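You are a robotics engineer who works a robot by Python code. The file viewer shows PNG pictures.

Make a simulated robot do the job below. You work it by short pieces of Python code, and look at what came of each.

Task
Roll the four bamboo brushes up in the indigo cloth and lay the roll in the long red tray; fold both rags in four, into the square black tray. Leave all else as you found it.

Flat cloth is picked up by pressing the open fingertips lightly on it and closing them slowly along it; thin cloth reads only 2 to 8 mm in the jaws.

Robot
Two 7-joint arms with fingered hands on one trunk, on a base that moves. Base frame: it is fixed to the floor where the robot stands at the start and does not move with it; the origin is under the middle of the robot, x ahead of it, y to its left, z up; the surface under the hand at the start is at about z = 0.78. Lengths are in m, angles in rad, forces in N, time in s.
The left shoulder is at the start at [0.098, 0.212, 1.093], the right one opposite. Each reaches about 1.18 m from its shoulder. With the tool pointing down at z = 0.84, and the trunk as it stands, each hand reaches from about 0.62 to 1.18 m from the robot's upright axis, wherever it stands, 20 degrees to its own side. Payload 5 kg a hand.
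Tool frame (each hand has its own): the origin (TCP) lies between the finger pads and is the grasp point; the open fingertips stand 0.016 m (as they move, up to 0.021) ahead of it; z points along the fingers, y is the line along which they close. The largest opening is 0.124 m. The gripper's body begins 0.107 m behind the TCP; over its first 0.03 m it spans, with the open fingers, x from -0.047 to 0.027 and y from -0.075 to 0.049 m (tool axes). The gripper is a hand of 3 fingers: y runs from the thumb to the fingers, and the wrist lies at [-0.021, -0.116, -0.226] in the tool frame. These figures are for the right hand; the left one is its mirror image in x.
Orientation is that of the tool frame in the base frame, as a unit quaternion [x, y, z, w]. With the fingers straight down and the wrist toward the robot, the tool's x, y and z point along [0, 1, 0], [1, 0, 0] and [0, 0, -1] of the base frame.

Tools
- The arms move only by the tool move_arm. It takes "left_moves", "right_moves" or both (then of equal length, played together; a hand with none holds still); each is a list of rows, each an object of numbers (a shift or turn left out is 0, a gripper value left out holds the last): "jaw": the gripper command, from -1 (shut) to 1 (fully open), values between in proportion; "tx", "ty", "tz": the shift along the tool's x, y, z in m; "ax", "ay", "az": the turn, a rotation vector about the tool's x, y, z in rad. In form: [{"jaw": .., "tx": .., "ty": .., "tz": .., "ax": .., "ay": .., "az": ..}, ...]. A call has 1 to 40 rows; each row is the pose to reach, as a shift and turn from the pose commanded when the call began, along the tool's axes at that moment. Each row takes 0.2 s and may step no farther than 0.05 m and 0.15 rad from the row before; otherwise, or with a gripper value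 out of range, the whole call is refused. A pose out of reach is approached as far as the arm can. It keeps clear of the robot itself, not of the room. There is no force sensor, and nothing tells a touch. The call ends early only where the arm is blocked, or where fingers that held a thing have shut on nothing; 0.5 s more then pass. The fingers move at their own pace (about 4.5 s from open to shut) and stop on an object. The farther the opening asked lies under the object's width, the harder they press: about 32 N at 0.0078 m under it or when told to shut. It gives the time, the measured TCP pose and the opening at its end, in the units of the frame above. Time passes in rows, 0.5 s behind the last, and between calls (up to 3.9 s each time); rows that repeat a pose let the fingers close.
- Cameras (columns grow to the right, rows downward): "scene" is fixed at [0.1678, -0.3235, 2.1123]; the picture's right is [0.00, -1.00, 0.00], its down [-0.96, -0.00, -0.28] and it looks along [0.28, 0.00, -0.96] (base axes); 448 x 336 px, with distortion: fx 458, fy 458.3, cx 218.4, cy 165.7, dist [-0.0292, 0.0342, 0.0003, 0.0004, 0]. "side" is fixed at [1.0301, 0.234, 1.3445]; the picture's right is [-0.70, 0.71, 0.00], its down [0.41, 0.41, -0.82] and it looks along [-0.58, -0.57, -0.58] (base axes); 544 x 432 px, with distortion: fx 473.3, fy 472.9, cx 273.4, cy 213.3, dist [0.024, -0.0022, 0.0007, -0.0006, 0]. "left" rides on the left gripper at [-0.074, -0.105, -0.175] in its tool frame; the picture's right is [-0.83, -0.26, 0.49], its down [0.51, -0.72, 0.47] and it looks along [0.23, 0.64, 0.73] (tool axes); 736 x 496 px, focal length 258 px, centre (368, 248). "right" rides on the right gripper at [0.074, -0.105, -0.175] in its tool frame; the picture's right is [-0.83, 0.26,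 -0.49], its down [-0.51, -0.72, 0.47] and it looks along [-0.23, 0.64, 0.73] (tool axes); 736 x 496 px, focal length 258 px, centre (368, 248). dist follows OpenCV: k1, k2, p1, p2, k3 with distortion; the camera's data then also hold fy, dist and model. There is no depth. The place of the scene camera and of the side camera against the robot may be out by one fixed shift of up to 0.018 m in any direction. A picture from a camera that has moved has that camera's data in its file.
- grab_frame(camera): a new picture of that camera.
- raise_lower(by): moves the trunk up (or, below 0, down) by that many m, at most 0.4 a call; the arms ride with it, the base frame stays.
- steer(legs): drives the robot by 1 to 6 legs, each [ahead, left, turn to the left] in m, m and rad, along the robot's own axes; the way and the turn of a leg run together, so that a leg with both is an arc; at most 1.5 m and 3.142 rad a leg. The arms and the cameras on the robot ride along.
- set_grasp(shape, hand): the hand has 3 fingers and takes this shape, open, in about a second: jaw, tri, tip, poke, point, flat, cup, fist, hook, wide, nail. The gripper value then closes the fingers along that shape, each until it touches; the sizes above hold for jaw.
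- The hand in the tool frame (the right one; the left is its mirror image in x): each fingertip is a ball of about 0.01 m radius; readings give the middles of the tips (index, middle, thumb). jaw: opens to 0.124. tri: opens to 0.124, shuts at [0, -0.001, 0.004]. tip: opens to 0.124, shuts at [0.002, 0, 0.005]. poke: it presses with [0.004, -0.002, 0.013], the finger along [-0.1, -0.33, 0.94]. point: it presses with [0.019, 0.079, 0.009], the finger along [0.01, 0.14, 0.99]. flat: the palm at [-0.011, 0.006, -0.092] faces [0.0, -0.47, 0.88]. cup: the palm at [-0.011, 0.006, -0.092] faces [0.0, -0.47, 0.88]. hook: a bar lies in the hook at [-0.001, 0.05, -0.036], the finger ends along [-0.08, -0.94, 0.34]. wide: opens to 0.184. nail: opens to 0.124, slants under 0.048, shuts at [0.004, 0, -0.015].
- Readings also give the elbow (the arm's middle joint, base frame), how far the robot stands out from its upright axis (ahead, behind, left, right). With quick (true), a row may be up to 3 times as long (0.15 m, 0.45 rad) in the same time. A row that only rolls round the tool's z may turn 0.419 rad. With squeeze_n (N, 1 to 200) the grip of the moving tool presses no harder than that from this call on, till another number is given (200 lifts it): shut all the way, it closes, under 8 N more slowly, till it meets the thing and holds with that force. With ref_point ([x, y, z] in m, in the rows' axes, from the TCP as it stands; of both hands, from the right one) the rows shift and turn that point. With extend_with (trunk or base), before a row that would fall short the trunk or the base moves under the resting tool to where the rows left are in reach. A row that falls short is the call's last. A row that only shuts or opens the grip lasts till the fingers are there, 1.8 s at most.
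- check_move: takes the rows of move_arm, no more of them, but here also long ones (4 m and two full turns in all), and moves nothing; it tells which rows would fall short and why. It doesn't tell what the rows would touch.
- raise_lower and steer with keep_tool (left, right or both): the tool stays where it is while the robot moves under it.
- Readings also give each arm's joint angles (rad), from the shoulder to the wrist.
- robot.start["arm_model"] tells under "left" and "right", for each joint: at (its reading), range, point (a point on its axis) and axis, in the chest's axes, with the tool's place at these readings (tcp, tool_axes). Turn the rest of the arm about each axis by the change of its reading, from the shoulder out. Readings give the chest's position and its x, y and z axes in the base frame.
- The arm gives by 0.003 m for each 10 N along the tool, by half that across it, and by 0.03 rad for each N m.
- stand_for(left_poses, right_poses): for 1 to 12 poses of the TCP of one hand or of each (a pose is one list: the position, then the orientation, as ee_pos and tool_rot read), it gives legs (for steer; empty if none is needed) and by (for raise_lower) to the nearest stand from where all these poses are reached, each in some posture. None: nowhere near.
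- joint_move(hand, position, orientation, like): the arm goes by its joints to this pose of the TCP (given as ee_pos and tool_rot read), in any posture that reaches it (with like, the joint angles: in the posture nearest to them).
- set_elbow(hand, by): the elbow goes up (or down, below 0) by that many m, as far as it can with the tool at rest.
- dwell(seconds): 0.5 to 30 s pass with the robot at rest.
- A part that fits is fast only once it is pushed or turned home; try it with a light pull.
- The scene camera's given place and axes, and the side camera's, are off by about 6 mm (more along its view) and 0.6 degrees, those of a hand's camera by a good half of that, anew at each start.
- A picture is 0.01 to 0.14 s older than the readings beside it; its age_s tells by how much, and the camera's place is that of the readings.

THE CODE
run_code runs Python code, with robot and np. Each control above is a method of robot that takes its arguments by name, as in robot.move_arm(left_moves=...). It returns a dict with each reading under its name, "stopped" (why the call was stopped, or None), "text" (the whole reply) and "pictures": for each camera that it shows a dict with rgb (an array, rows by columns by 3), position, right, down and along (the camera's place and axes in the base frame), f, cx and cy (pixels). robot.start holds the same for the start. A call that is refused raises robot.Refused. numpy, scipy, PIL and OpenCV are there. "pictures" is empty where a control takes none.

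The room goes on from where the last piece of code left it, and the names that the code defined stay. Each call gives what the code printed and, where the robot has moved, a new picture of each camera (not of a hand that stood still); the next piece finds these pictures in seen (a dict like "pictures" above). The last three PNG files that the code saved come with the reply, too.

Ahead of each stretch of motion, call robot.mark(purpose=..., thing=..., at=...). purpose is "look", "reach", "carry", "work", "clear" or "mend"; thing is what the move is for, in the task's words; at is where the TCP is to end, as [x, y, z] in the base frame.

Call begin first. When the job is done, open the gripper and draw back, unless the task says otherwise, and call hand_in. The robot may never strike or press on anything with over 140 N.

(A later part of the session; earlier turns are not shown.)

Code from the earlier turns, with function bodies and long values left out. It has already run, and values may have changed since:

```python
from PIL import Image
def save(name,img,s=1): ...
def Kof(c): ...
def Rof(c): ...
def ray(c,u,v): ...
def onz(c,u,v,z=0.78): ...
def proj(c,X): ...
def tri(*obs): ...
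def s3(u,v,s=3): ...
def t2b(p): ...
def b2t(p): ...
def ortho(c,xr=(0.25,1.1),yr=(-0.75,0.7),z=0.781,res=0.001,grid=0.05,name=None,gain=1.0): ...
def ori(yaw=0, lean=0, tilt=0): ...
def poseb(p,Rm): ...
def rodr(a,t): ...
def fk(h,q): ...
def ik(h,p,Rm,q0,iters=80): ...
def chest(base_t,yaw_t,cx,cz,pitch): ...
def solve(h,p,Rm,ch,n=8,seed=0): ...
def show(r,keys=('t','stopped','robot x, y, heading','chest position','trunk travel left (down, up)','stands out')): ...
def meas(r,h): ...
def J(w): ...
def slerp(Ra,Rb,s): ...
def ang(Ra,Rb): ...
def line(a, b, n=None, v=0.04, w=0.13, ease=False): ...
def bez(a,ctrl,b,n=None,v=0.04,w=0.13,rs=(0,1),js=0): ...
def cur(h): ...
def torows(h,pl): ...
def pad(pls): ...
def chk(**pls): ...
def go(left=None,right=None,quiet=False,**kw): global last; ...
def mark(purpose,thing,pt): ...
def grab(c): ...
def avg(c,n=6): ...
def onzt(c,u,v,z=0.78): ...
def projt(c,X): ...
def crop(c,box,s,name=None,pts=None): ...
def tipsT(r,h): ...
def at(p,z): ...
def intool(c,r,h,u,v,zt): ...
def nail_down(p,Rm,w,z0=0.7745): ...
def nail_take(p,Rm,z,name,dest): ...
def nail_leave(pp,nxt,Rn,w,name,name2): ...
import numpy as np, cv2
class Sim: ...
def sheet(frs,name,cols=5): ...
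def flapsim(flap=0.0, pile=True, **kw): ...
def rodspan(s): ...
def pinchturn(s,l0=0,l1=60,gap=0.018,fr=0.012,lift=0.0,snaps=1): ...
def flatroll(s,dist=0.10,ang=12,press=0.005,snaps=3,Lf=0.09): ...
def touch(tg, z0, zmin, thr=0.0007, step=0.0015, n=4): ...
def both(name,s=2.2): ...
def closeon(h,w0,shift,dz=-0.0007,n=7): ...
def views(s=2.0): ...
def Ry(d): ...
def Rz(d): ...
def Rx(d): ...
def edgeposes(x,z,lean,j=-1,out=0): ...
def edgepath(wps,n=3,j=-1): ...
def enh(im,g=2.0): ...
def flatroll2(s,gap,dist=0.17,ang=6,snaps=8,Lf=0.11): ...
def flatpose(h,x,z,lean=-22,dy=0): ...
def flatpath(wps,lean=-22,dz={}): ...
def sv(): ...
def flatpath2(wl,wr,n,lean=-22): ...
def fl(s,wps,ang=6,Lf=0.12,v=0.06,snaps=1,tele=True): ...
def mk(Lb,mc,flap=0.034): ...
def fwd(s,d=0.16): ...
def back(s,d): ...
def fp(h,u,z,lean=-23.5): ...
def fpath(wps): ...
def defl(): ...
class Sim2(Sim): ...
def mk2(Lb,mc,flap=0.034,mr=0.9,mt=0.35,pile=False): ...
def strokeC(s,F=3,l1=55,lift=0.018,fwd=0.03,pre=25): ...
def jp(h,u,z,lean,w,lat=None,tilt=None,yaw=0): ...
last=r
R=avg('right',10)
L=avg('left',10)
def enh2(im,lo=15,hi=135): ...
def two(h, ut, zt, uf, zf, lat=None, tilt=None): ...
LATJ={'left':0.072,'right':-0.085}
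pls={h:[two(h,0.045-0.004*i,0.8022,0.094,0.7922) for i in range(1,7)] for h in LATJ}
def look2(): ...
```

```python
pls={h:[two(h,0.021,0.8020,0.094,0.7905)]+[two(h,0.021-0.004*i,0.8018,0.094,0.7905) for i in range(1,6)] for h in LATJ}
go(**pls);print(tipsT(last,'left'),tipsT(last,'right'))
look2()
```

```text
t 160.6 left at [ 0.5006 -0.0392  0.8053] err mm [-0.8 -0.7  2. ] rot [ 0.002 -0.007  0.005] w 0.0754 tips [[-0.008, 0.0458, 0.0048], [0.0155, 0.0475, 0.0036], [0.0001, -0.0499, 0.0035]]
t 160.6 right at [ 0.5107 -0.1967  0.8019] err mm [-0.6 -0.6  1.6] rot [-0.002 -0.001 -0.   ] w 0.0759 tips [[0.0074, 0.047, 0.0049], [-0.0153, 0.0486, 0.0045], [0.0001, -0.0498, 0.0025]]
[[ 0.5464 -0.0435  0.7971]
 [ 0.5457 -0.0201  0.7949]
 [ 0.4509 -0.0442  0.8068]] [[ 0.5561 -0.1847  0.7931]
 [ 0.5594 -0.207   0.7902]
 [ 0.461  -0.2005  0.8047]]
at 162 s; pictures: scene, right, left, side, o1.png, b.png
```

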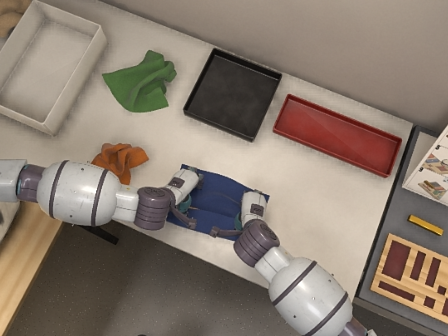

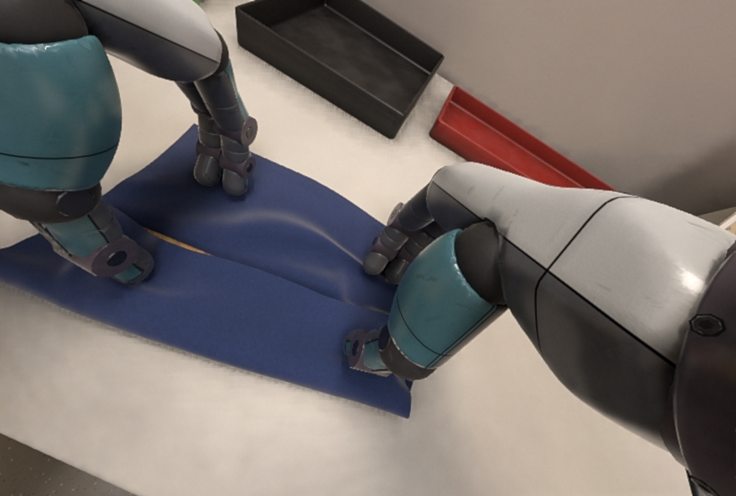

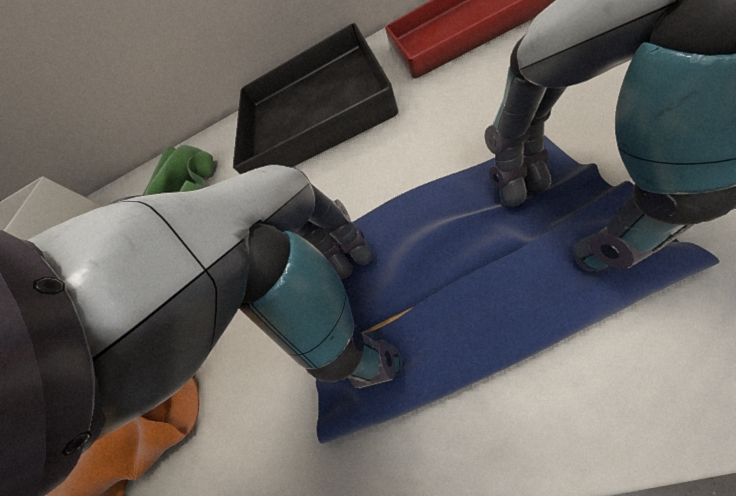

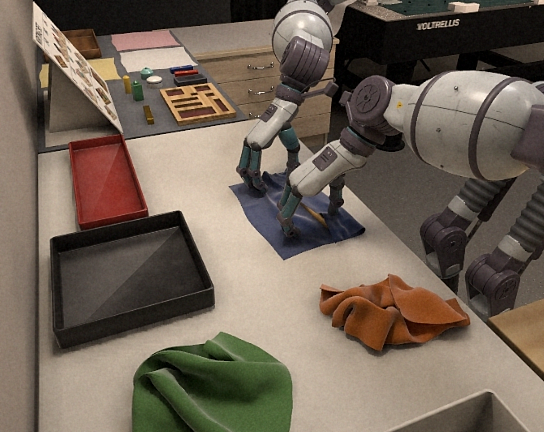

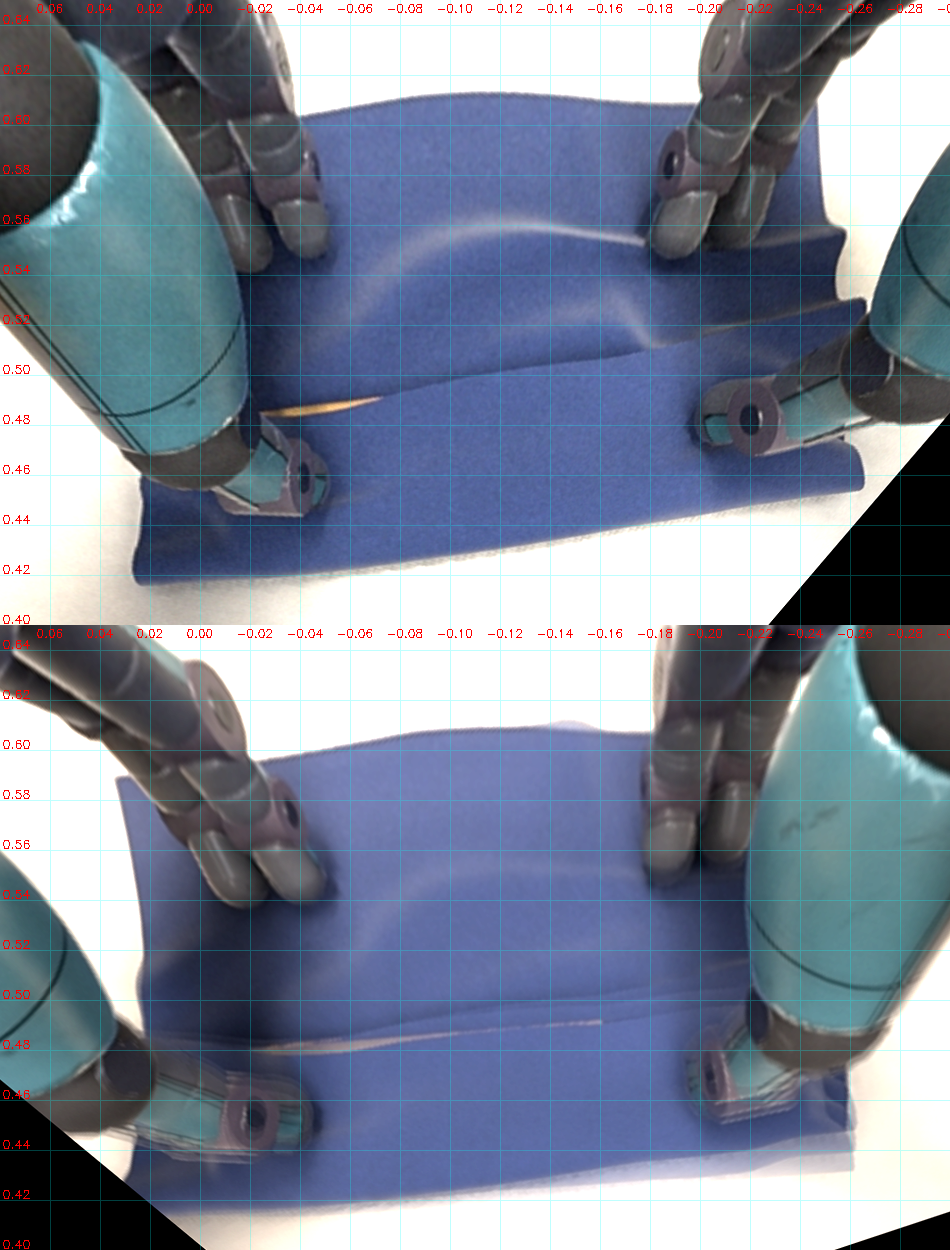

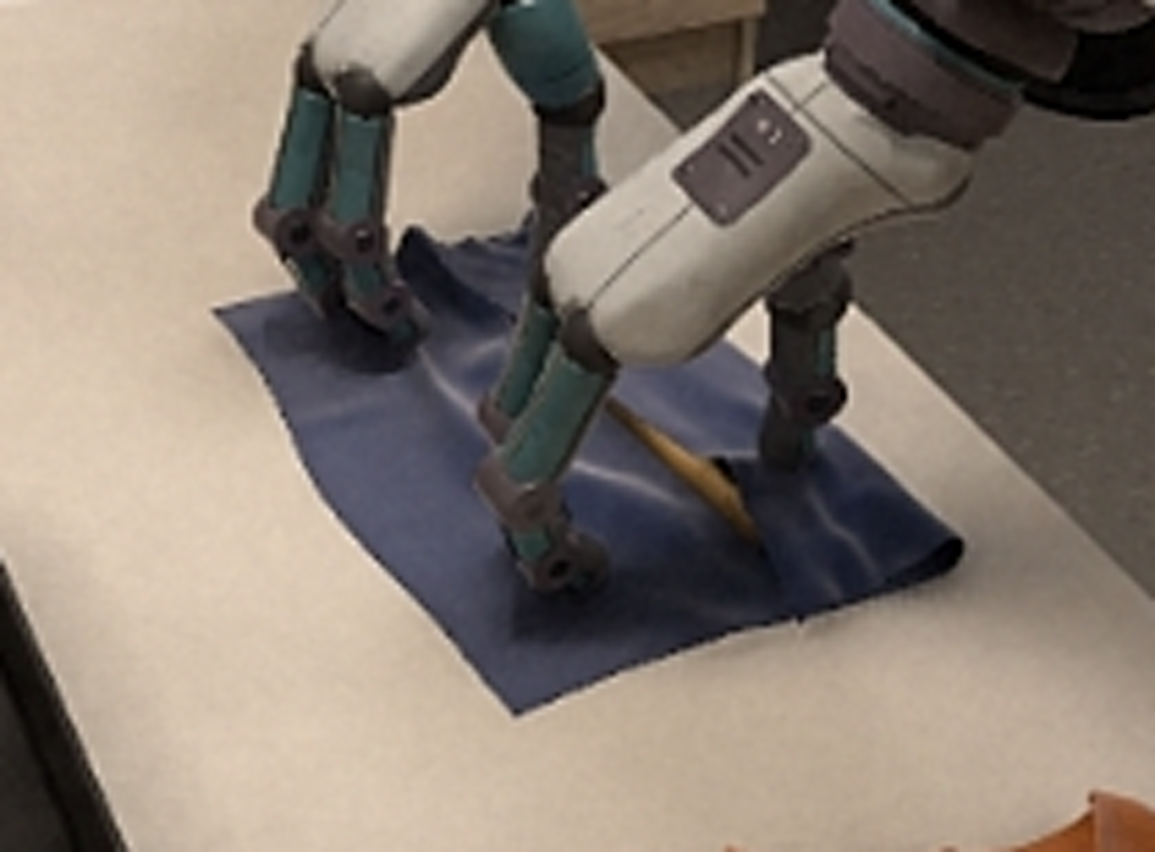

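```python
r=robot.grab_frame(camera='right');print({k:r[k] for k in r if k in('t','right_width','left_width','right_fingertips','left_fingertips')});print(b2t(r['right_ee_pos']),b2t(r['left_ee_pos']))
look2()
```

```text
{}
Traceback (most recent call last):
  File "code63", line 2, in <module>
    r=robot.grab_frame(camera='right');print({k:r[k] for k in r if k in('t','right_width','left_width','right_fingertips','left_fingertips')});print(b2t(r['right_ee_pos']),b2t(r['left_ee_pos']))
                                                                                                                                                         ~^^^^^^^^^^^^^^^^
KeyError: 'right_ee_pos'
at 162 s; pictures: none, as the robot has not moved
```

```python
mark('reach','far corners of the indigo cloth',[0.575,-0.232,0.835])
aL,aR=cur('left'),cur('right')
bL=(np.array([0.566,0.014,0.838]),ori(10),J(0.045));bR=(np.array([0.578,-0.232,0.835]),ori(-2),J(0.045))
l=[(aL[0]+[0,0,0.008],aL[1],aL[2]),(aL[0]+[0,0,0.022],aL[1],aL[2])];rr=[(aR[0]+[0,0,0.008],aR[1],aR[2]),(aR[0]+[0,0,0.022],aR[1],aR[2])]
l+=bez(l[-1],[at(aL[0],0.85)],bL,n=6);rr+=bez(rr[-1],[at(aR[0],0.85)],bR,n=6)
go(left=l,right=rr);look2()
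```

```text
t 163.9 left at [0.5664 0.0141 0.8373] err mm [ 0.4  0.1 -0.7] rot [-0.  0.  0.] w 0.0449 tips [[-0.008, 0.0307, 0.0052], [0.0161, 0.0323, 0.0045], [-0.0005, -0.0335, 0.0039]]
t 163.9 right at [ 0.5788 -0.233   0.835 ] err mm [ 0.8 -1.   0. ] rot [-0.001 -0.002  0.002] w 0.0439 tips [[0.0078, 0.0317, 0.0048], [-0.0153, 0.0322, 0.0055], [-0.0007, -0.0329, 0.0031]]
at 164 s; pictures: scene, right, left, side, o1.png, b.png
```

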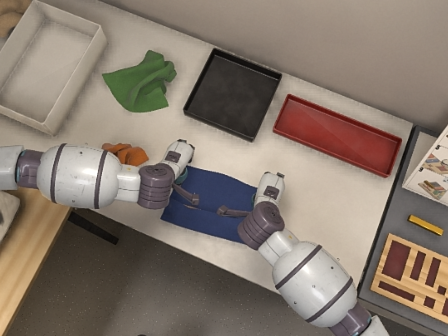

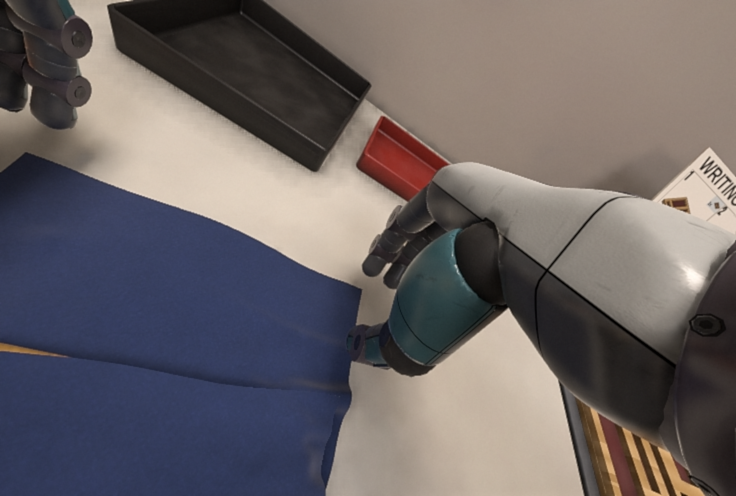

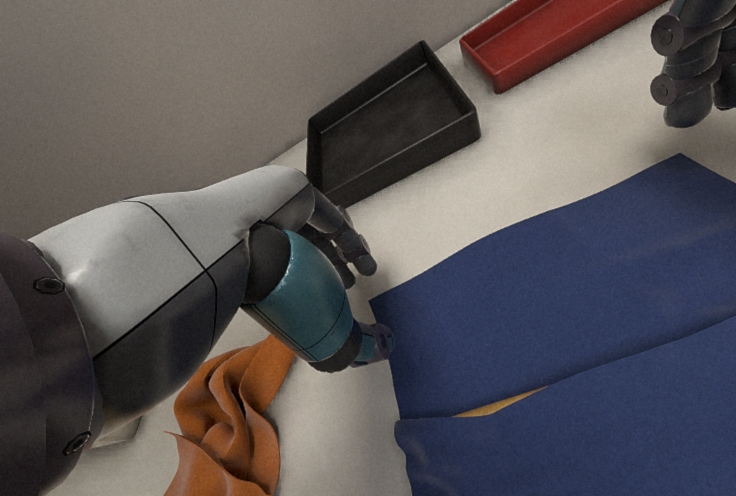

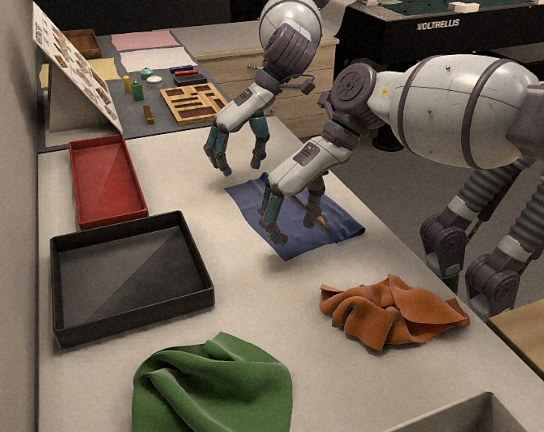

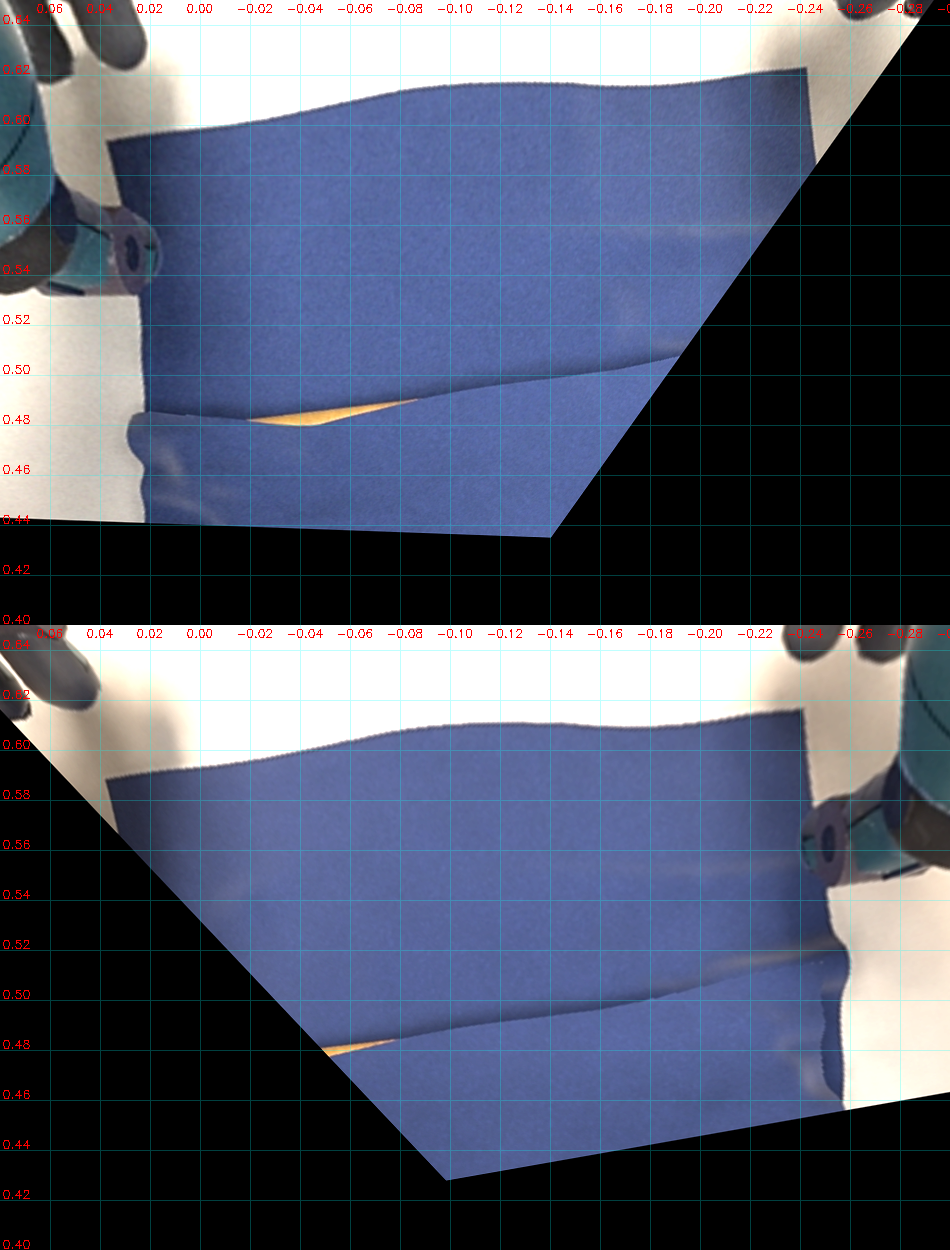

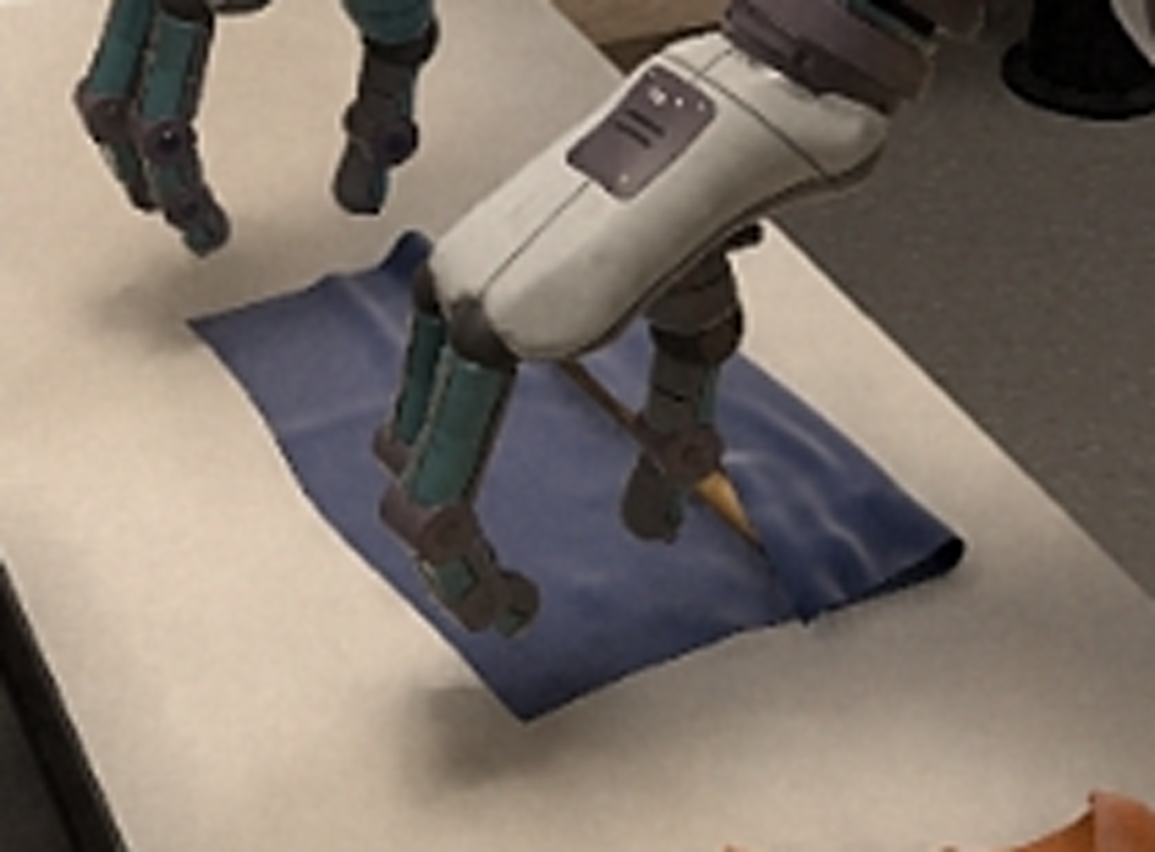

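```python
S=avg('scene',8);ortho(S,xr=(0.38,0.66),yr=(-0.3,0.08),z=0.785,res=0.0004,grid=0.02,gain=1.8,name='o1.png');
```

```text
at 164 s; pictures: o1.png
```

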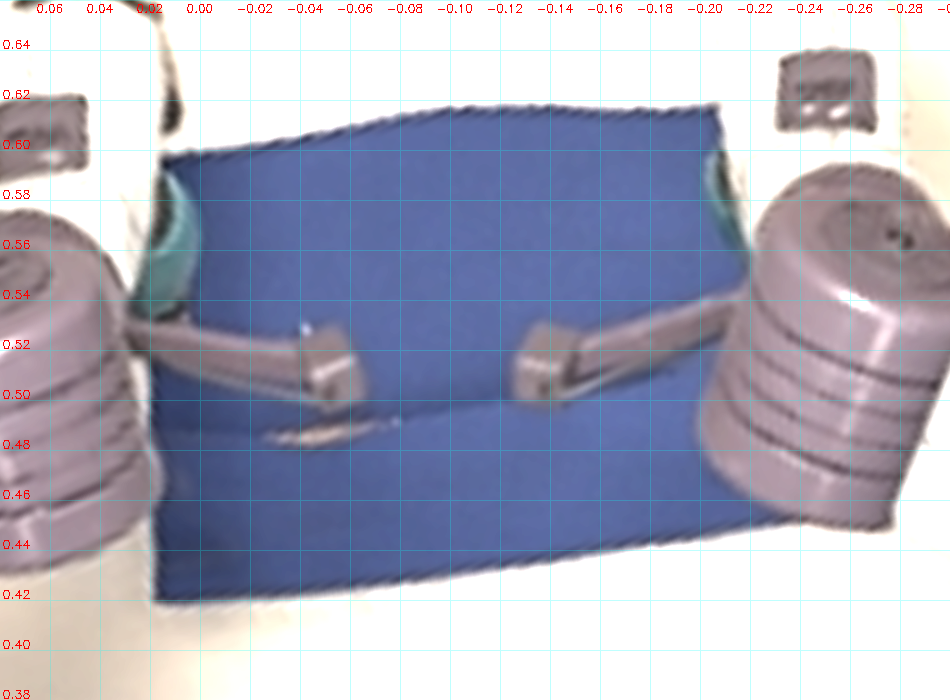

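```python
FO=np.array([0.428,-0.11,0]);PSI=7.2;LATJ={'left':0.070,'right':-0.076};TIL={'left':10,'right':-10}
mark('work','push the brushes snug into the fold',two('right',0.04,0.7935,0.125,0.792)[0])
pls={}
for h in LATJ:
    b=two(h,0.080,0.7938,0.126,0.7922)
    pls[h]=bez(cur(h),[at(b[0],0.83)],b,n=8)
chk(**pls)
go(**pls);print(tipsT(last,'left'),tipsT(last,'right'))
pls={h:[two(h,0.080-0.004*i,0.7936,0.126,0.7920) for i in range(1,11)] for h in LATJ}
for h in pls:
    e=pls[h][-1];pls[h]+=[e,e,(e[0]+[0.001,0,0.008],e[1],e[2]),(e[0]+[0.004,0,0.022],e[1],e[2])]
go(**pls);look2()
```

```text
CHECK every row is in reach
left fingertips at the last pose, as now bent (base frame): [[0.5, -0.253, 0.796], [0.506, -0.23, 0.793], [0.439, -0.227, 0.796]]
right fingertips at the last pose, as now bent (base frame): [[0.459, -0.377, 0.793], [0.452, -0.398, 0.789], [0.394, -0.366, 0.794]]
t 166.0 left at [ 0.5263 -0.0265  0.8013] err mm [0.4 0.3 1.1] rot [ 0.002 -0.004 -0.001] w 0.0241 tips [[-0.0082, 0.0214, 0.0054], [0.0157, 0.0225, 0.0033], [-0.0001, -0.0227, 0.0045]]
t 166.0 right at [ 0.5413 -0.1742  0.798 ] err mm [ 1.  -1.   0.8] rot [-0.001 -0.001 -0.003] w 0.0234 tips [[0.0084, 0.0213, 0.0045], [-0.0148, 0.0224, 0.0044], [-0.0005, -0.0226, 0.0046]]
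[[ 0.5486 -0.0328  0.7974]
 [ 0.5467 -0.0089  0.7953]
 [ 0.5039 -0.0302  0.7969]] [[ 0.5613 -0.1626  0.7949]
 [ 0.5652 -0.1852  0.791 ]
 [ 0.5188 -0.1767  0.7935]]
t 169.8 left at [ 0.5098 -0.0293  0.8213] err mm [-0.1  0.  -0.7] rot [-0.002  0.001 -0.001] w 0.0659 tips [[-0.0086, 0.0417, 0.0052], [0.0145, 0.043, 0.0058], [-0.0001, -0.0439, 0.0036]]
t 169.8 right at [ 0.5247 -0.1762  0.8188] err mm [ 0.3 -0.5 -0.2] rot [ 0.     0.004 -0.003] w 0.0651 tips [[0.0096, 0.0414, 0.0051], [-0.0141, 0.0421, 0.0052], [0.0003, -0.0429, 0.0042]]
at 170 s; pictures: scene, right, left, side, o1.png, b.png
```

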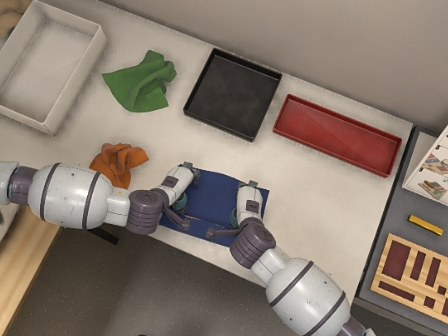

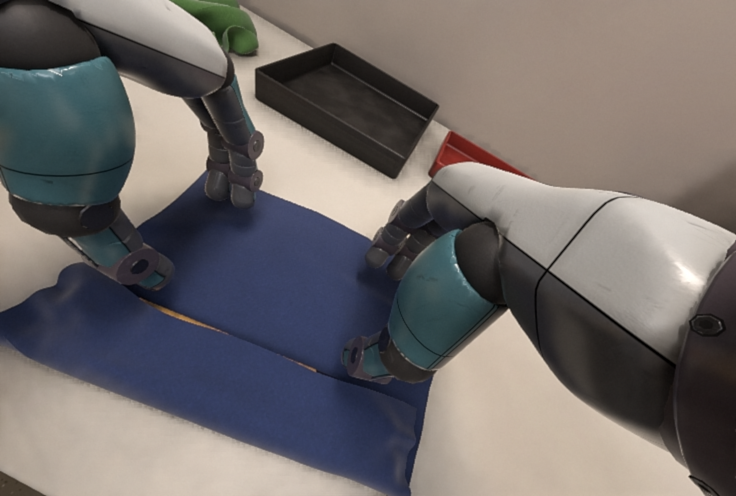

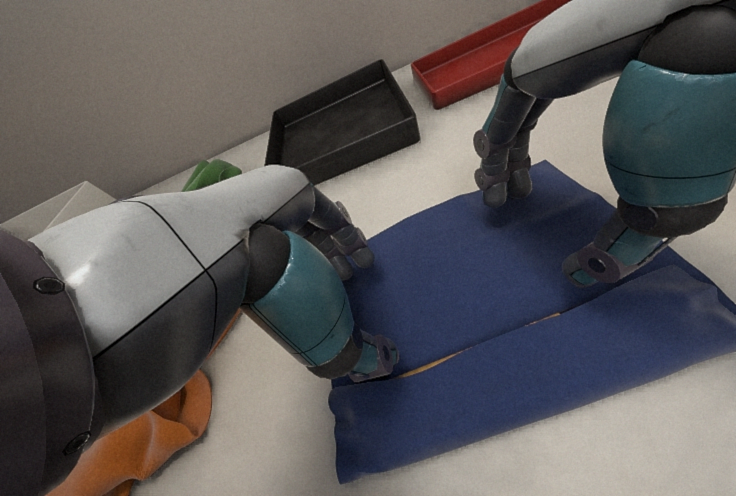

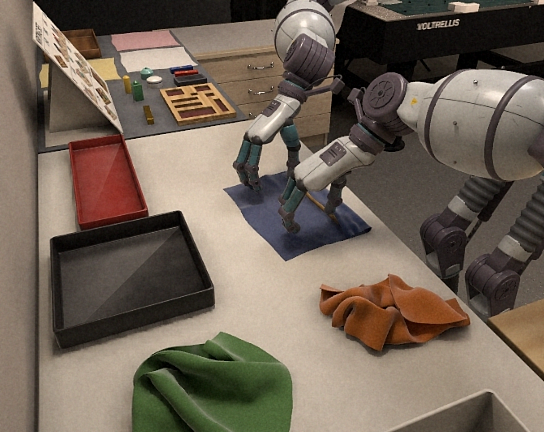

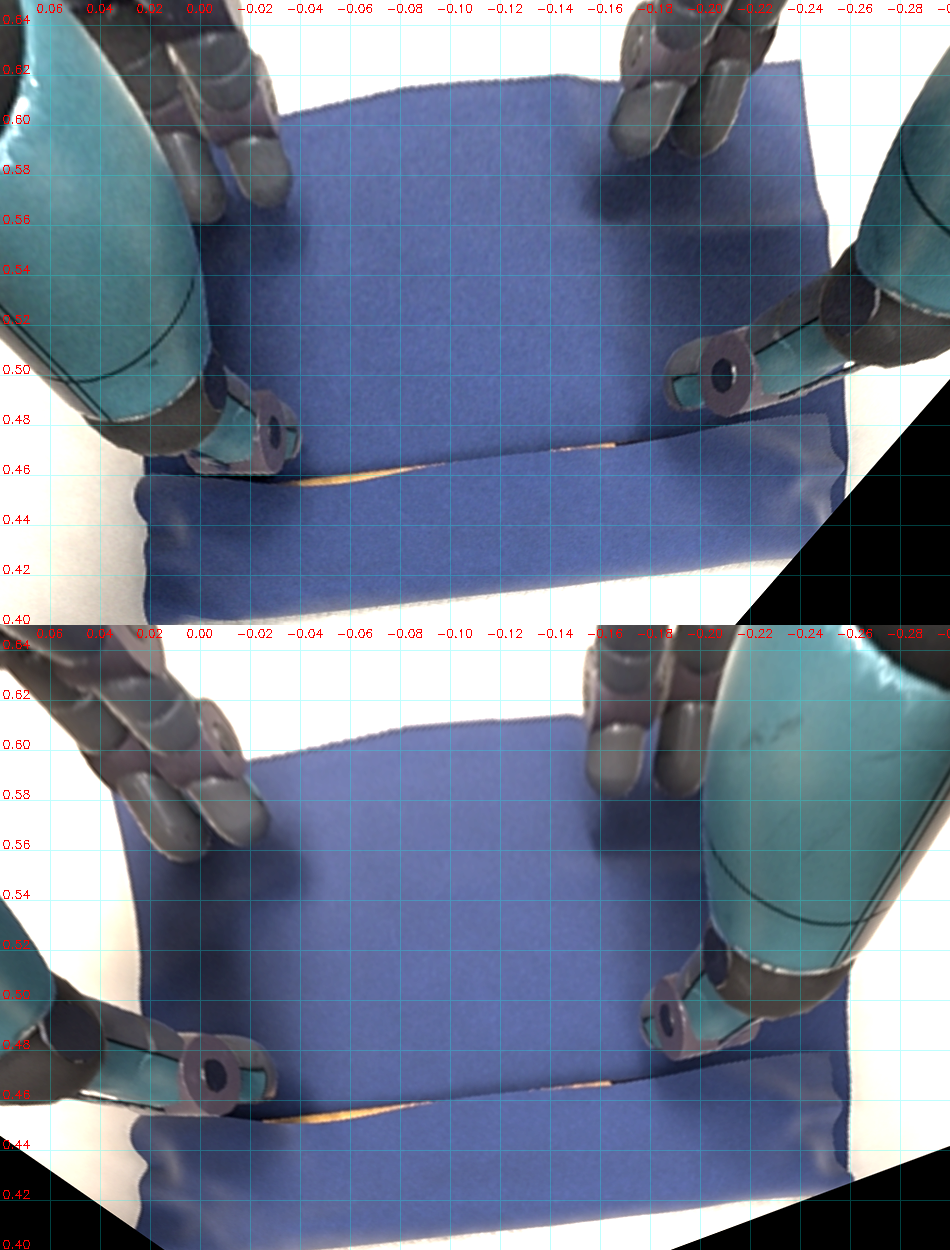

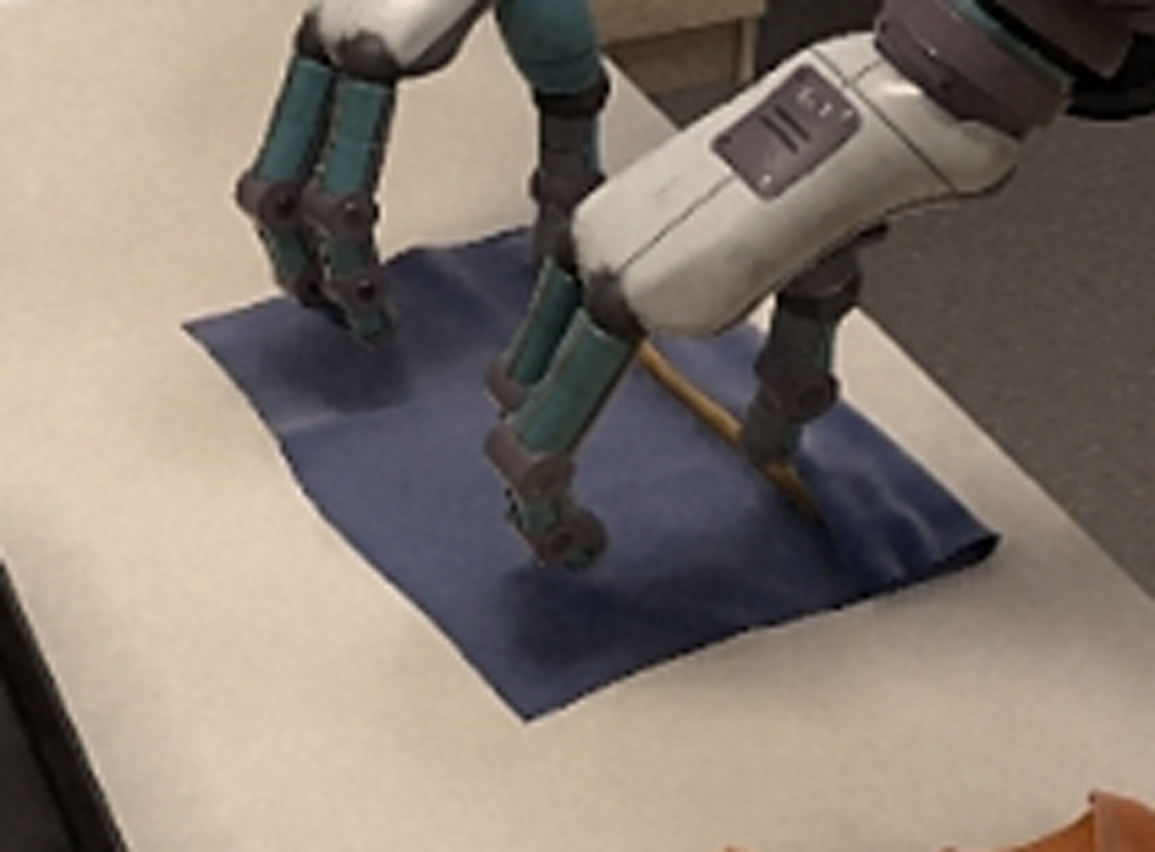

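```python
pL=np.array([0.5635,0.005,0]);pR=np.array([0.582,-0.214,0]);RL=ori(8,-1.2);RR=ori(6,-1.2);W=0.036
mark('reach','far corners of the indigo cloth',at(pR,0.795))
l=bez(cur('left'),[at(pL,0.83)],(at(pL,0.7977),RL,J(W)),n=8);rr=bez(cur('right'),[at(pR,0.827)],(at(pR,0.7947),RR,J(W)),n=8)
go(left=l,right=rr);print(tipsT(last,'left'),tipsT(last,'right'))
a=crop(grab('left'),(270,170,570,420),2.2);b=crop(grab('right'),(170,170,470,420),2.2)
go(left=closeon('left',W,[0,0,0],dz=-0.001,n=9),right=closeon('right',W,[0,0,0],dz=-0.001,n=9))
c=crop(grab('left'),(270,170,570,420),2.2);d=crop(grab('right'),(170,170,470,420),2.2)
Image.fromarray(np.vstack([np.hstack([a,b]),np.hstack([c,d])])).save('a.png')
```

```text
t 172.0 left at [0.5633 0.0046 0.7993] err mm [-0.2 -0.4  1.6] rot [-0.006  0.002 -0.   ] w 0.0355 tips [[-0.0089, 0.0278, 0.0049], [0.0147, 0.0272, 0.0048], [0.0002, -0.0285, 0.0045]]
t 172.0 right at [ 0.5821 -0.2145  0.7959] err mm [ 0.1 -0.5  1.2] rot [ 0.001  0.003 -0.001] w 0.0347 tips [[0.0091, 0.0273, 0.0047], [-0.0148, 0.0272, 0.0046], [-0.0001, -0.0282, 0.0038]]
[[ 0.5922 -0.0004  0.795 ]
 [ 0.5883  0.0229  0.7949]
 [ 0.5352  0.0008  0.7943]] [[ 0.6084 -0.2026  0.7917]
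 [ 0.6108 -0.2264  0.7918]
 [ 0.5542 -0.2175  0.7916]]
t 177.8 left at [0.5639 0.0044 0.7988] err mm [ 0.4 -0.6  2.1] rot [-0.006 -0.005 -0.   ] w 0.0 tips [[-0.0087, 0.0052, 0.0066], [0.0141, 0.0033, 0.0041], [0.0012, -0.0028, 0.0029]]
t 177.8 right at [ 0.5825 -0.2144  0.7953] err mm [ 0.5 -0.4  1.6] rot [ 0.004 -0.001  0.   ] w 0.0 tips [[0.0101, 0.0063, 0.0059], [-0.0133, 0.0021, 0.0054], [0.0003, -0.003, 0.0022]]
at 178 s; pictures: scene, right, left, side, a.png
```

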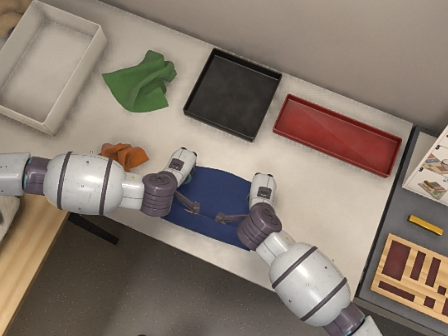

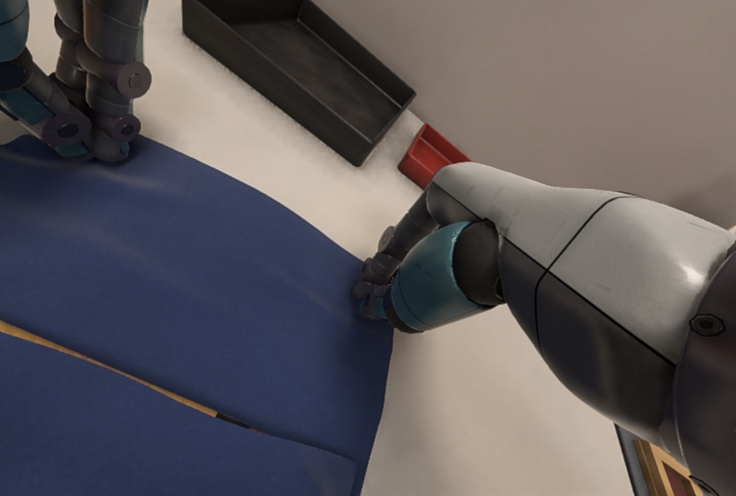

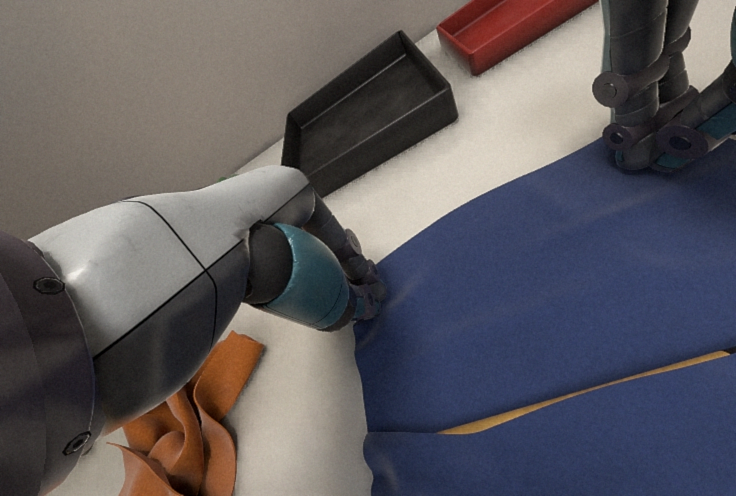

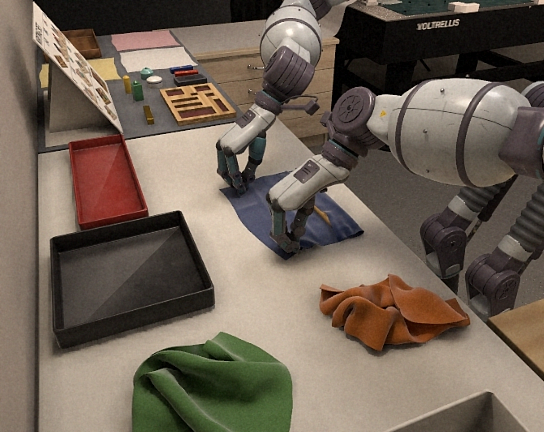

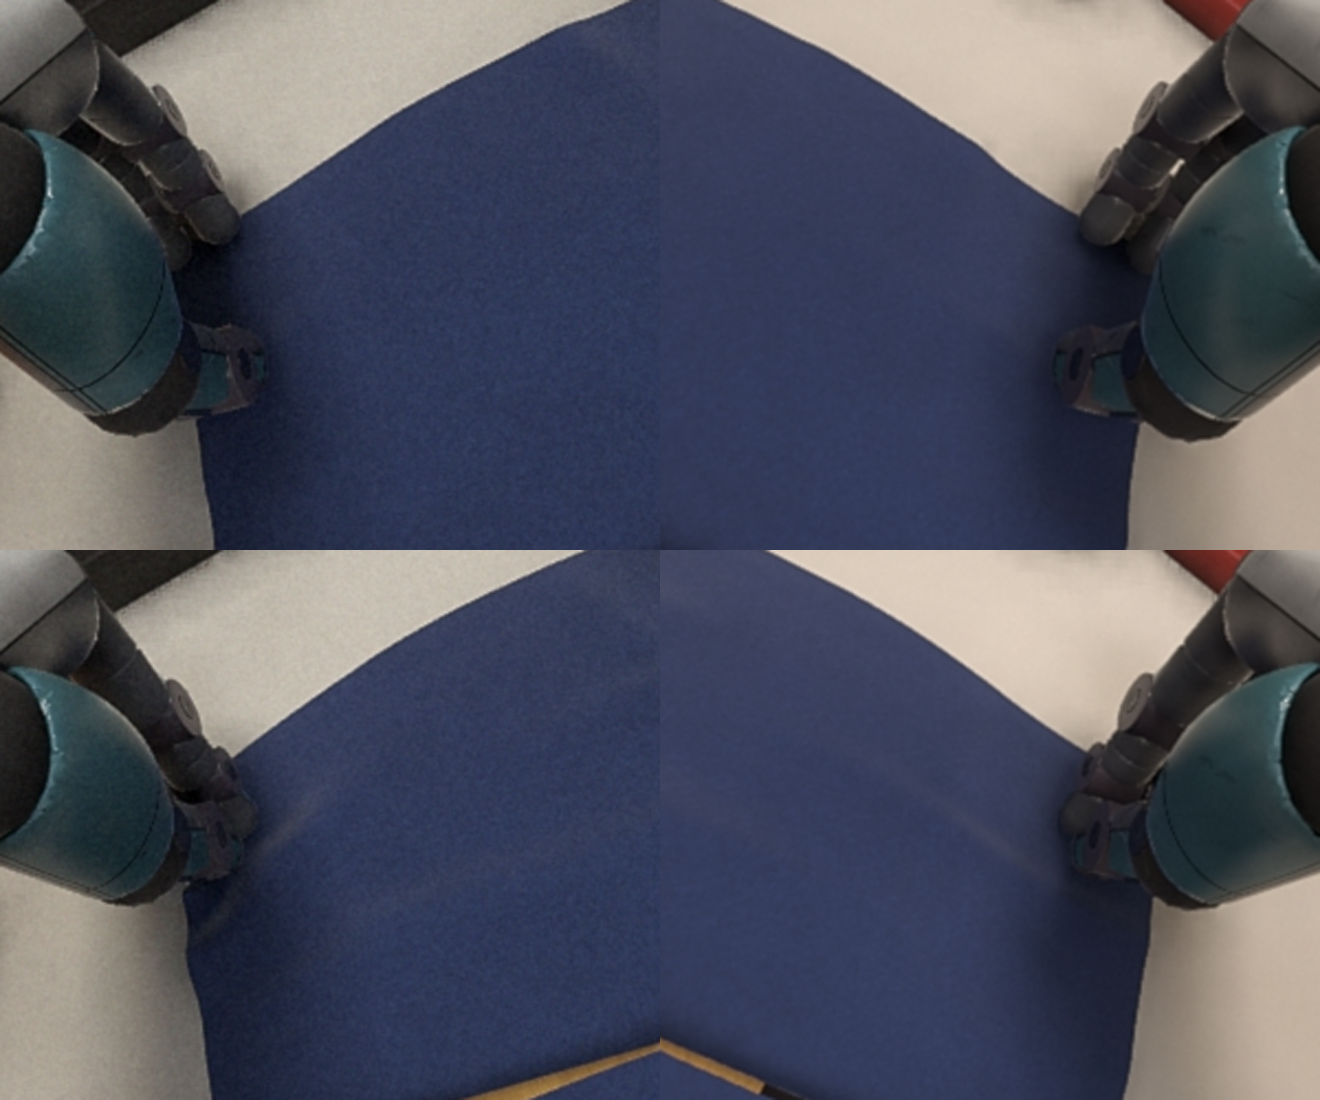

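```python
mark('mend','far corners of the indigo cloth',at(pR,0.81))
W=0.042;RL=ori(8,-0.3);RR=ori(6,-0.3)
aL,aR=cur('left'),cur('right')
l=[(at(pL,0.806),aL[1],-1)]+line((at(pL,0.806),aL[1],-1),(at(pL,0.815),RL,J(W)),n=7);rr=[(at(pR,0.803),aR[1],-1)]+line((at(pR,0.803),aR[1],-1),(at(pR,0.812),RR,J(W)),n=7)
go(left=l,right=rr);look2();print(tipsT(last,'left'),tipsT(last,'right'))
```

```text
t 179.8 left at [0.5638 0.0059 0.8146] err mm [ 0.3  0.9 -0.4] rot [-0.003  0.002 -0.   ] w 0.0421 tips [[-0.0092, 0.0299, 0.0057], [0.016, 0.0317, 0.0047], [0.0004, -0.032, 0.003]]
t 179.8 right at [ 0.5825 -0.2144  0.8118] err mm [ 0.5 -0.4 -0.2] rot [-0.003 -0.003  0.   ] w 0.0393 tips [[0.0091, 0.0304, 0.0048], [-0.0166, 0.0308, 0.0048], [-0.0004, -0.032, 0.0046]]
[[0.5947 0.0009 0.809 ]
 [0.593  0.0261 0.81  ]
 [0.5321 0.0018 0.8115]] [[ 0.6119 -0.2022  0.8072]
 [ 0.6149 -0.2277  0.8073]
 [ 0.5508 -0.2182  0.807 ]]
at 180 s; pictures: scene, right, left, side, o1.png, b.png
```

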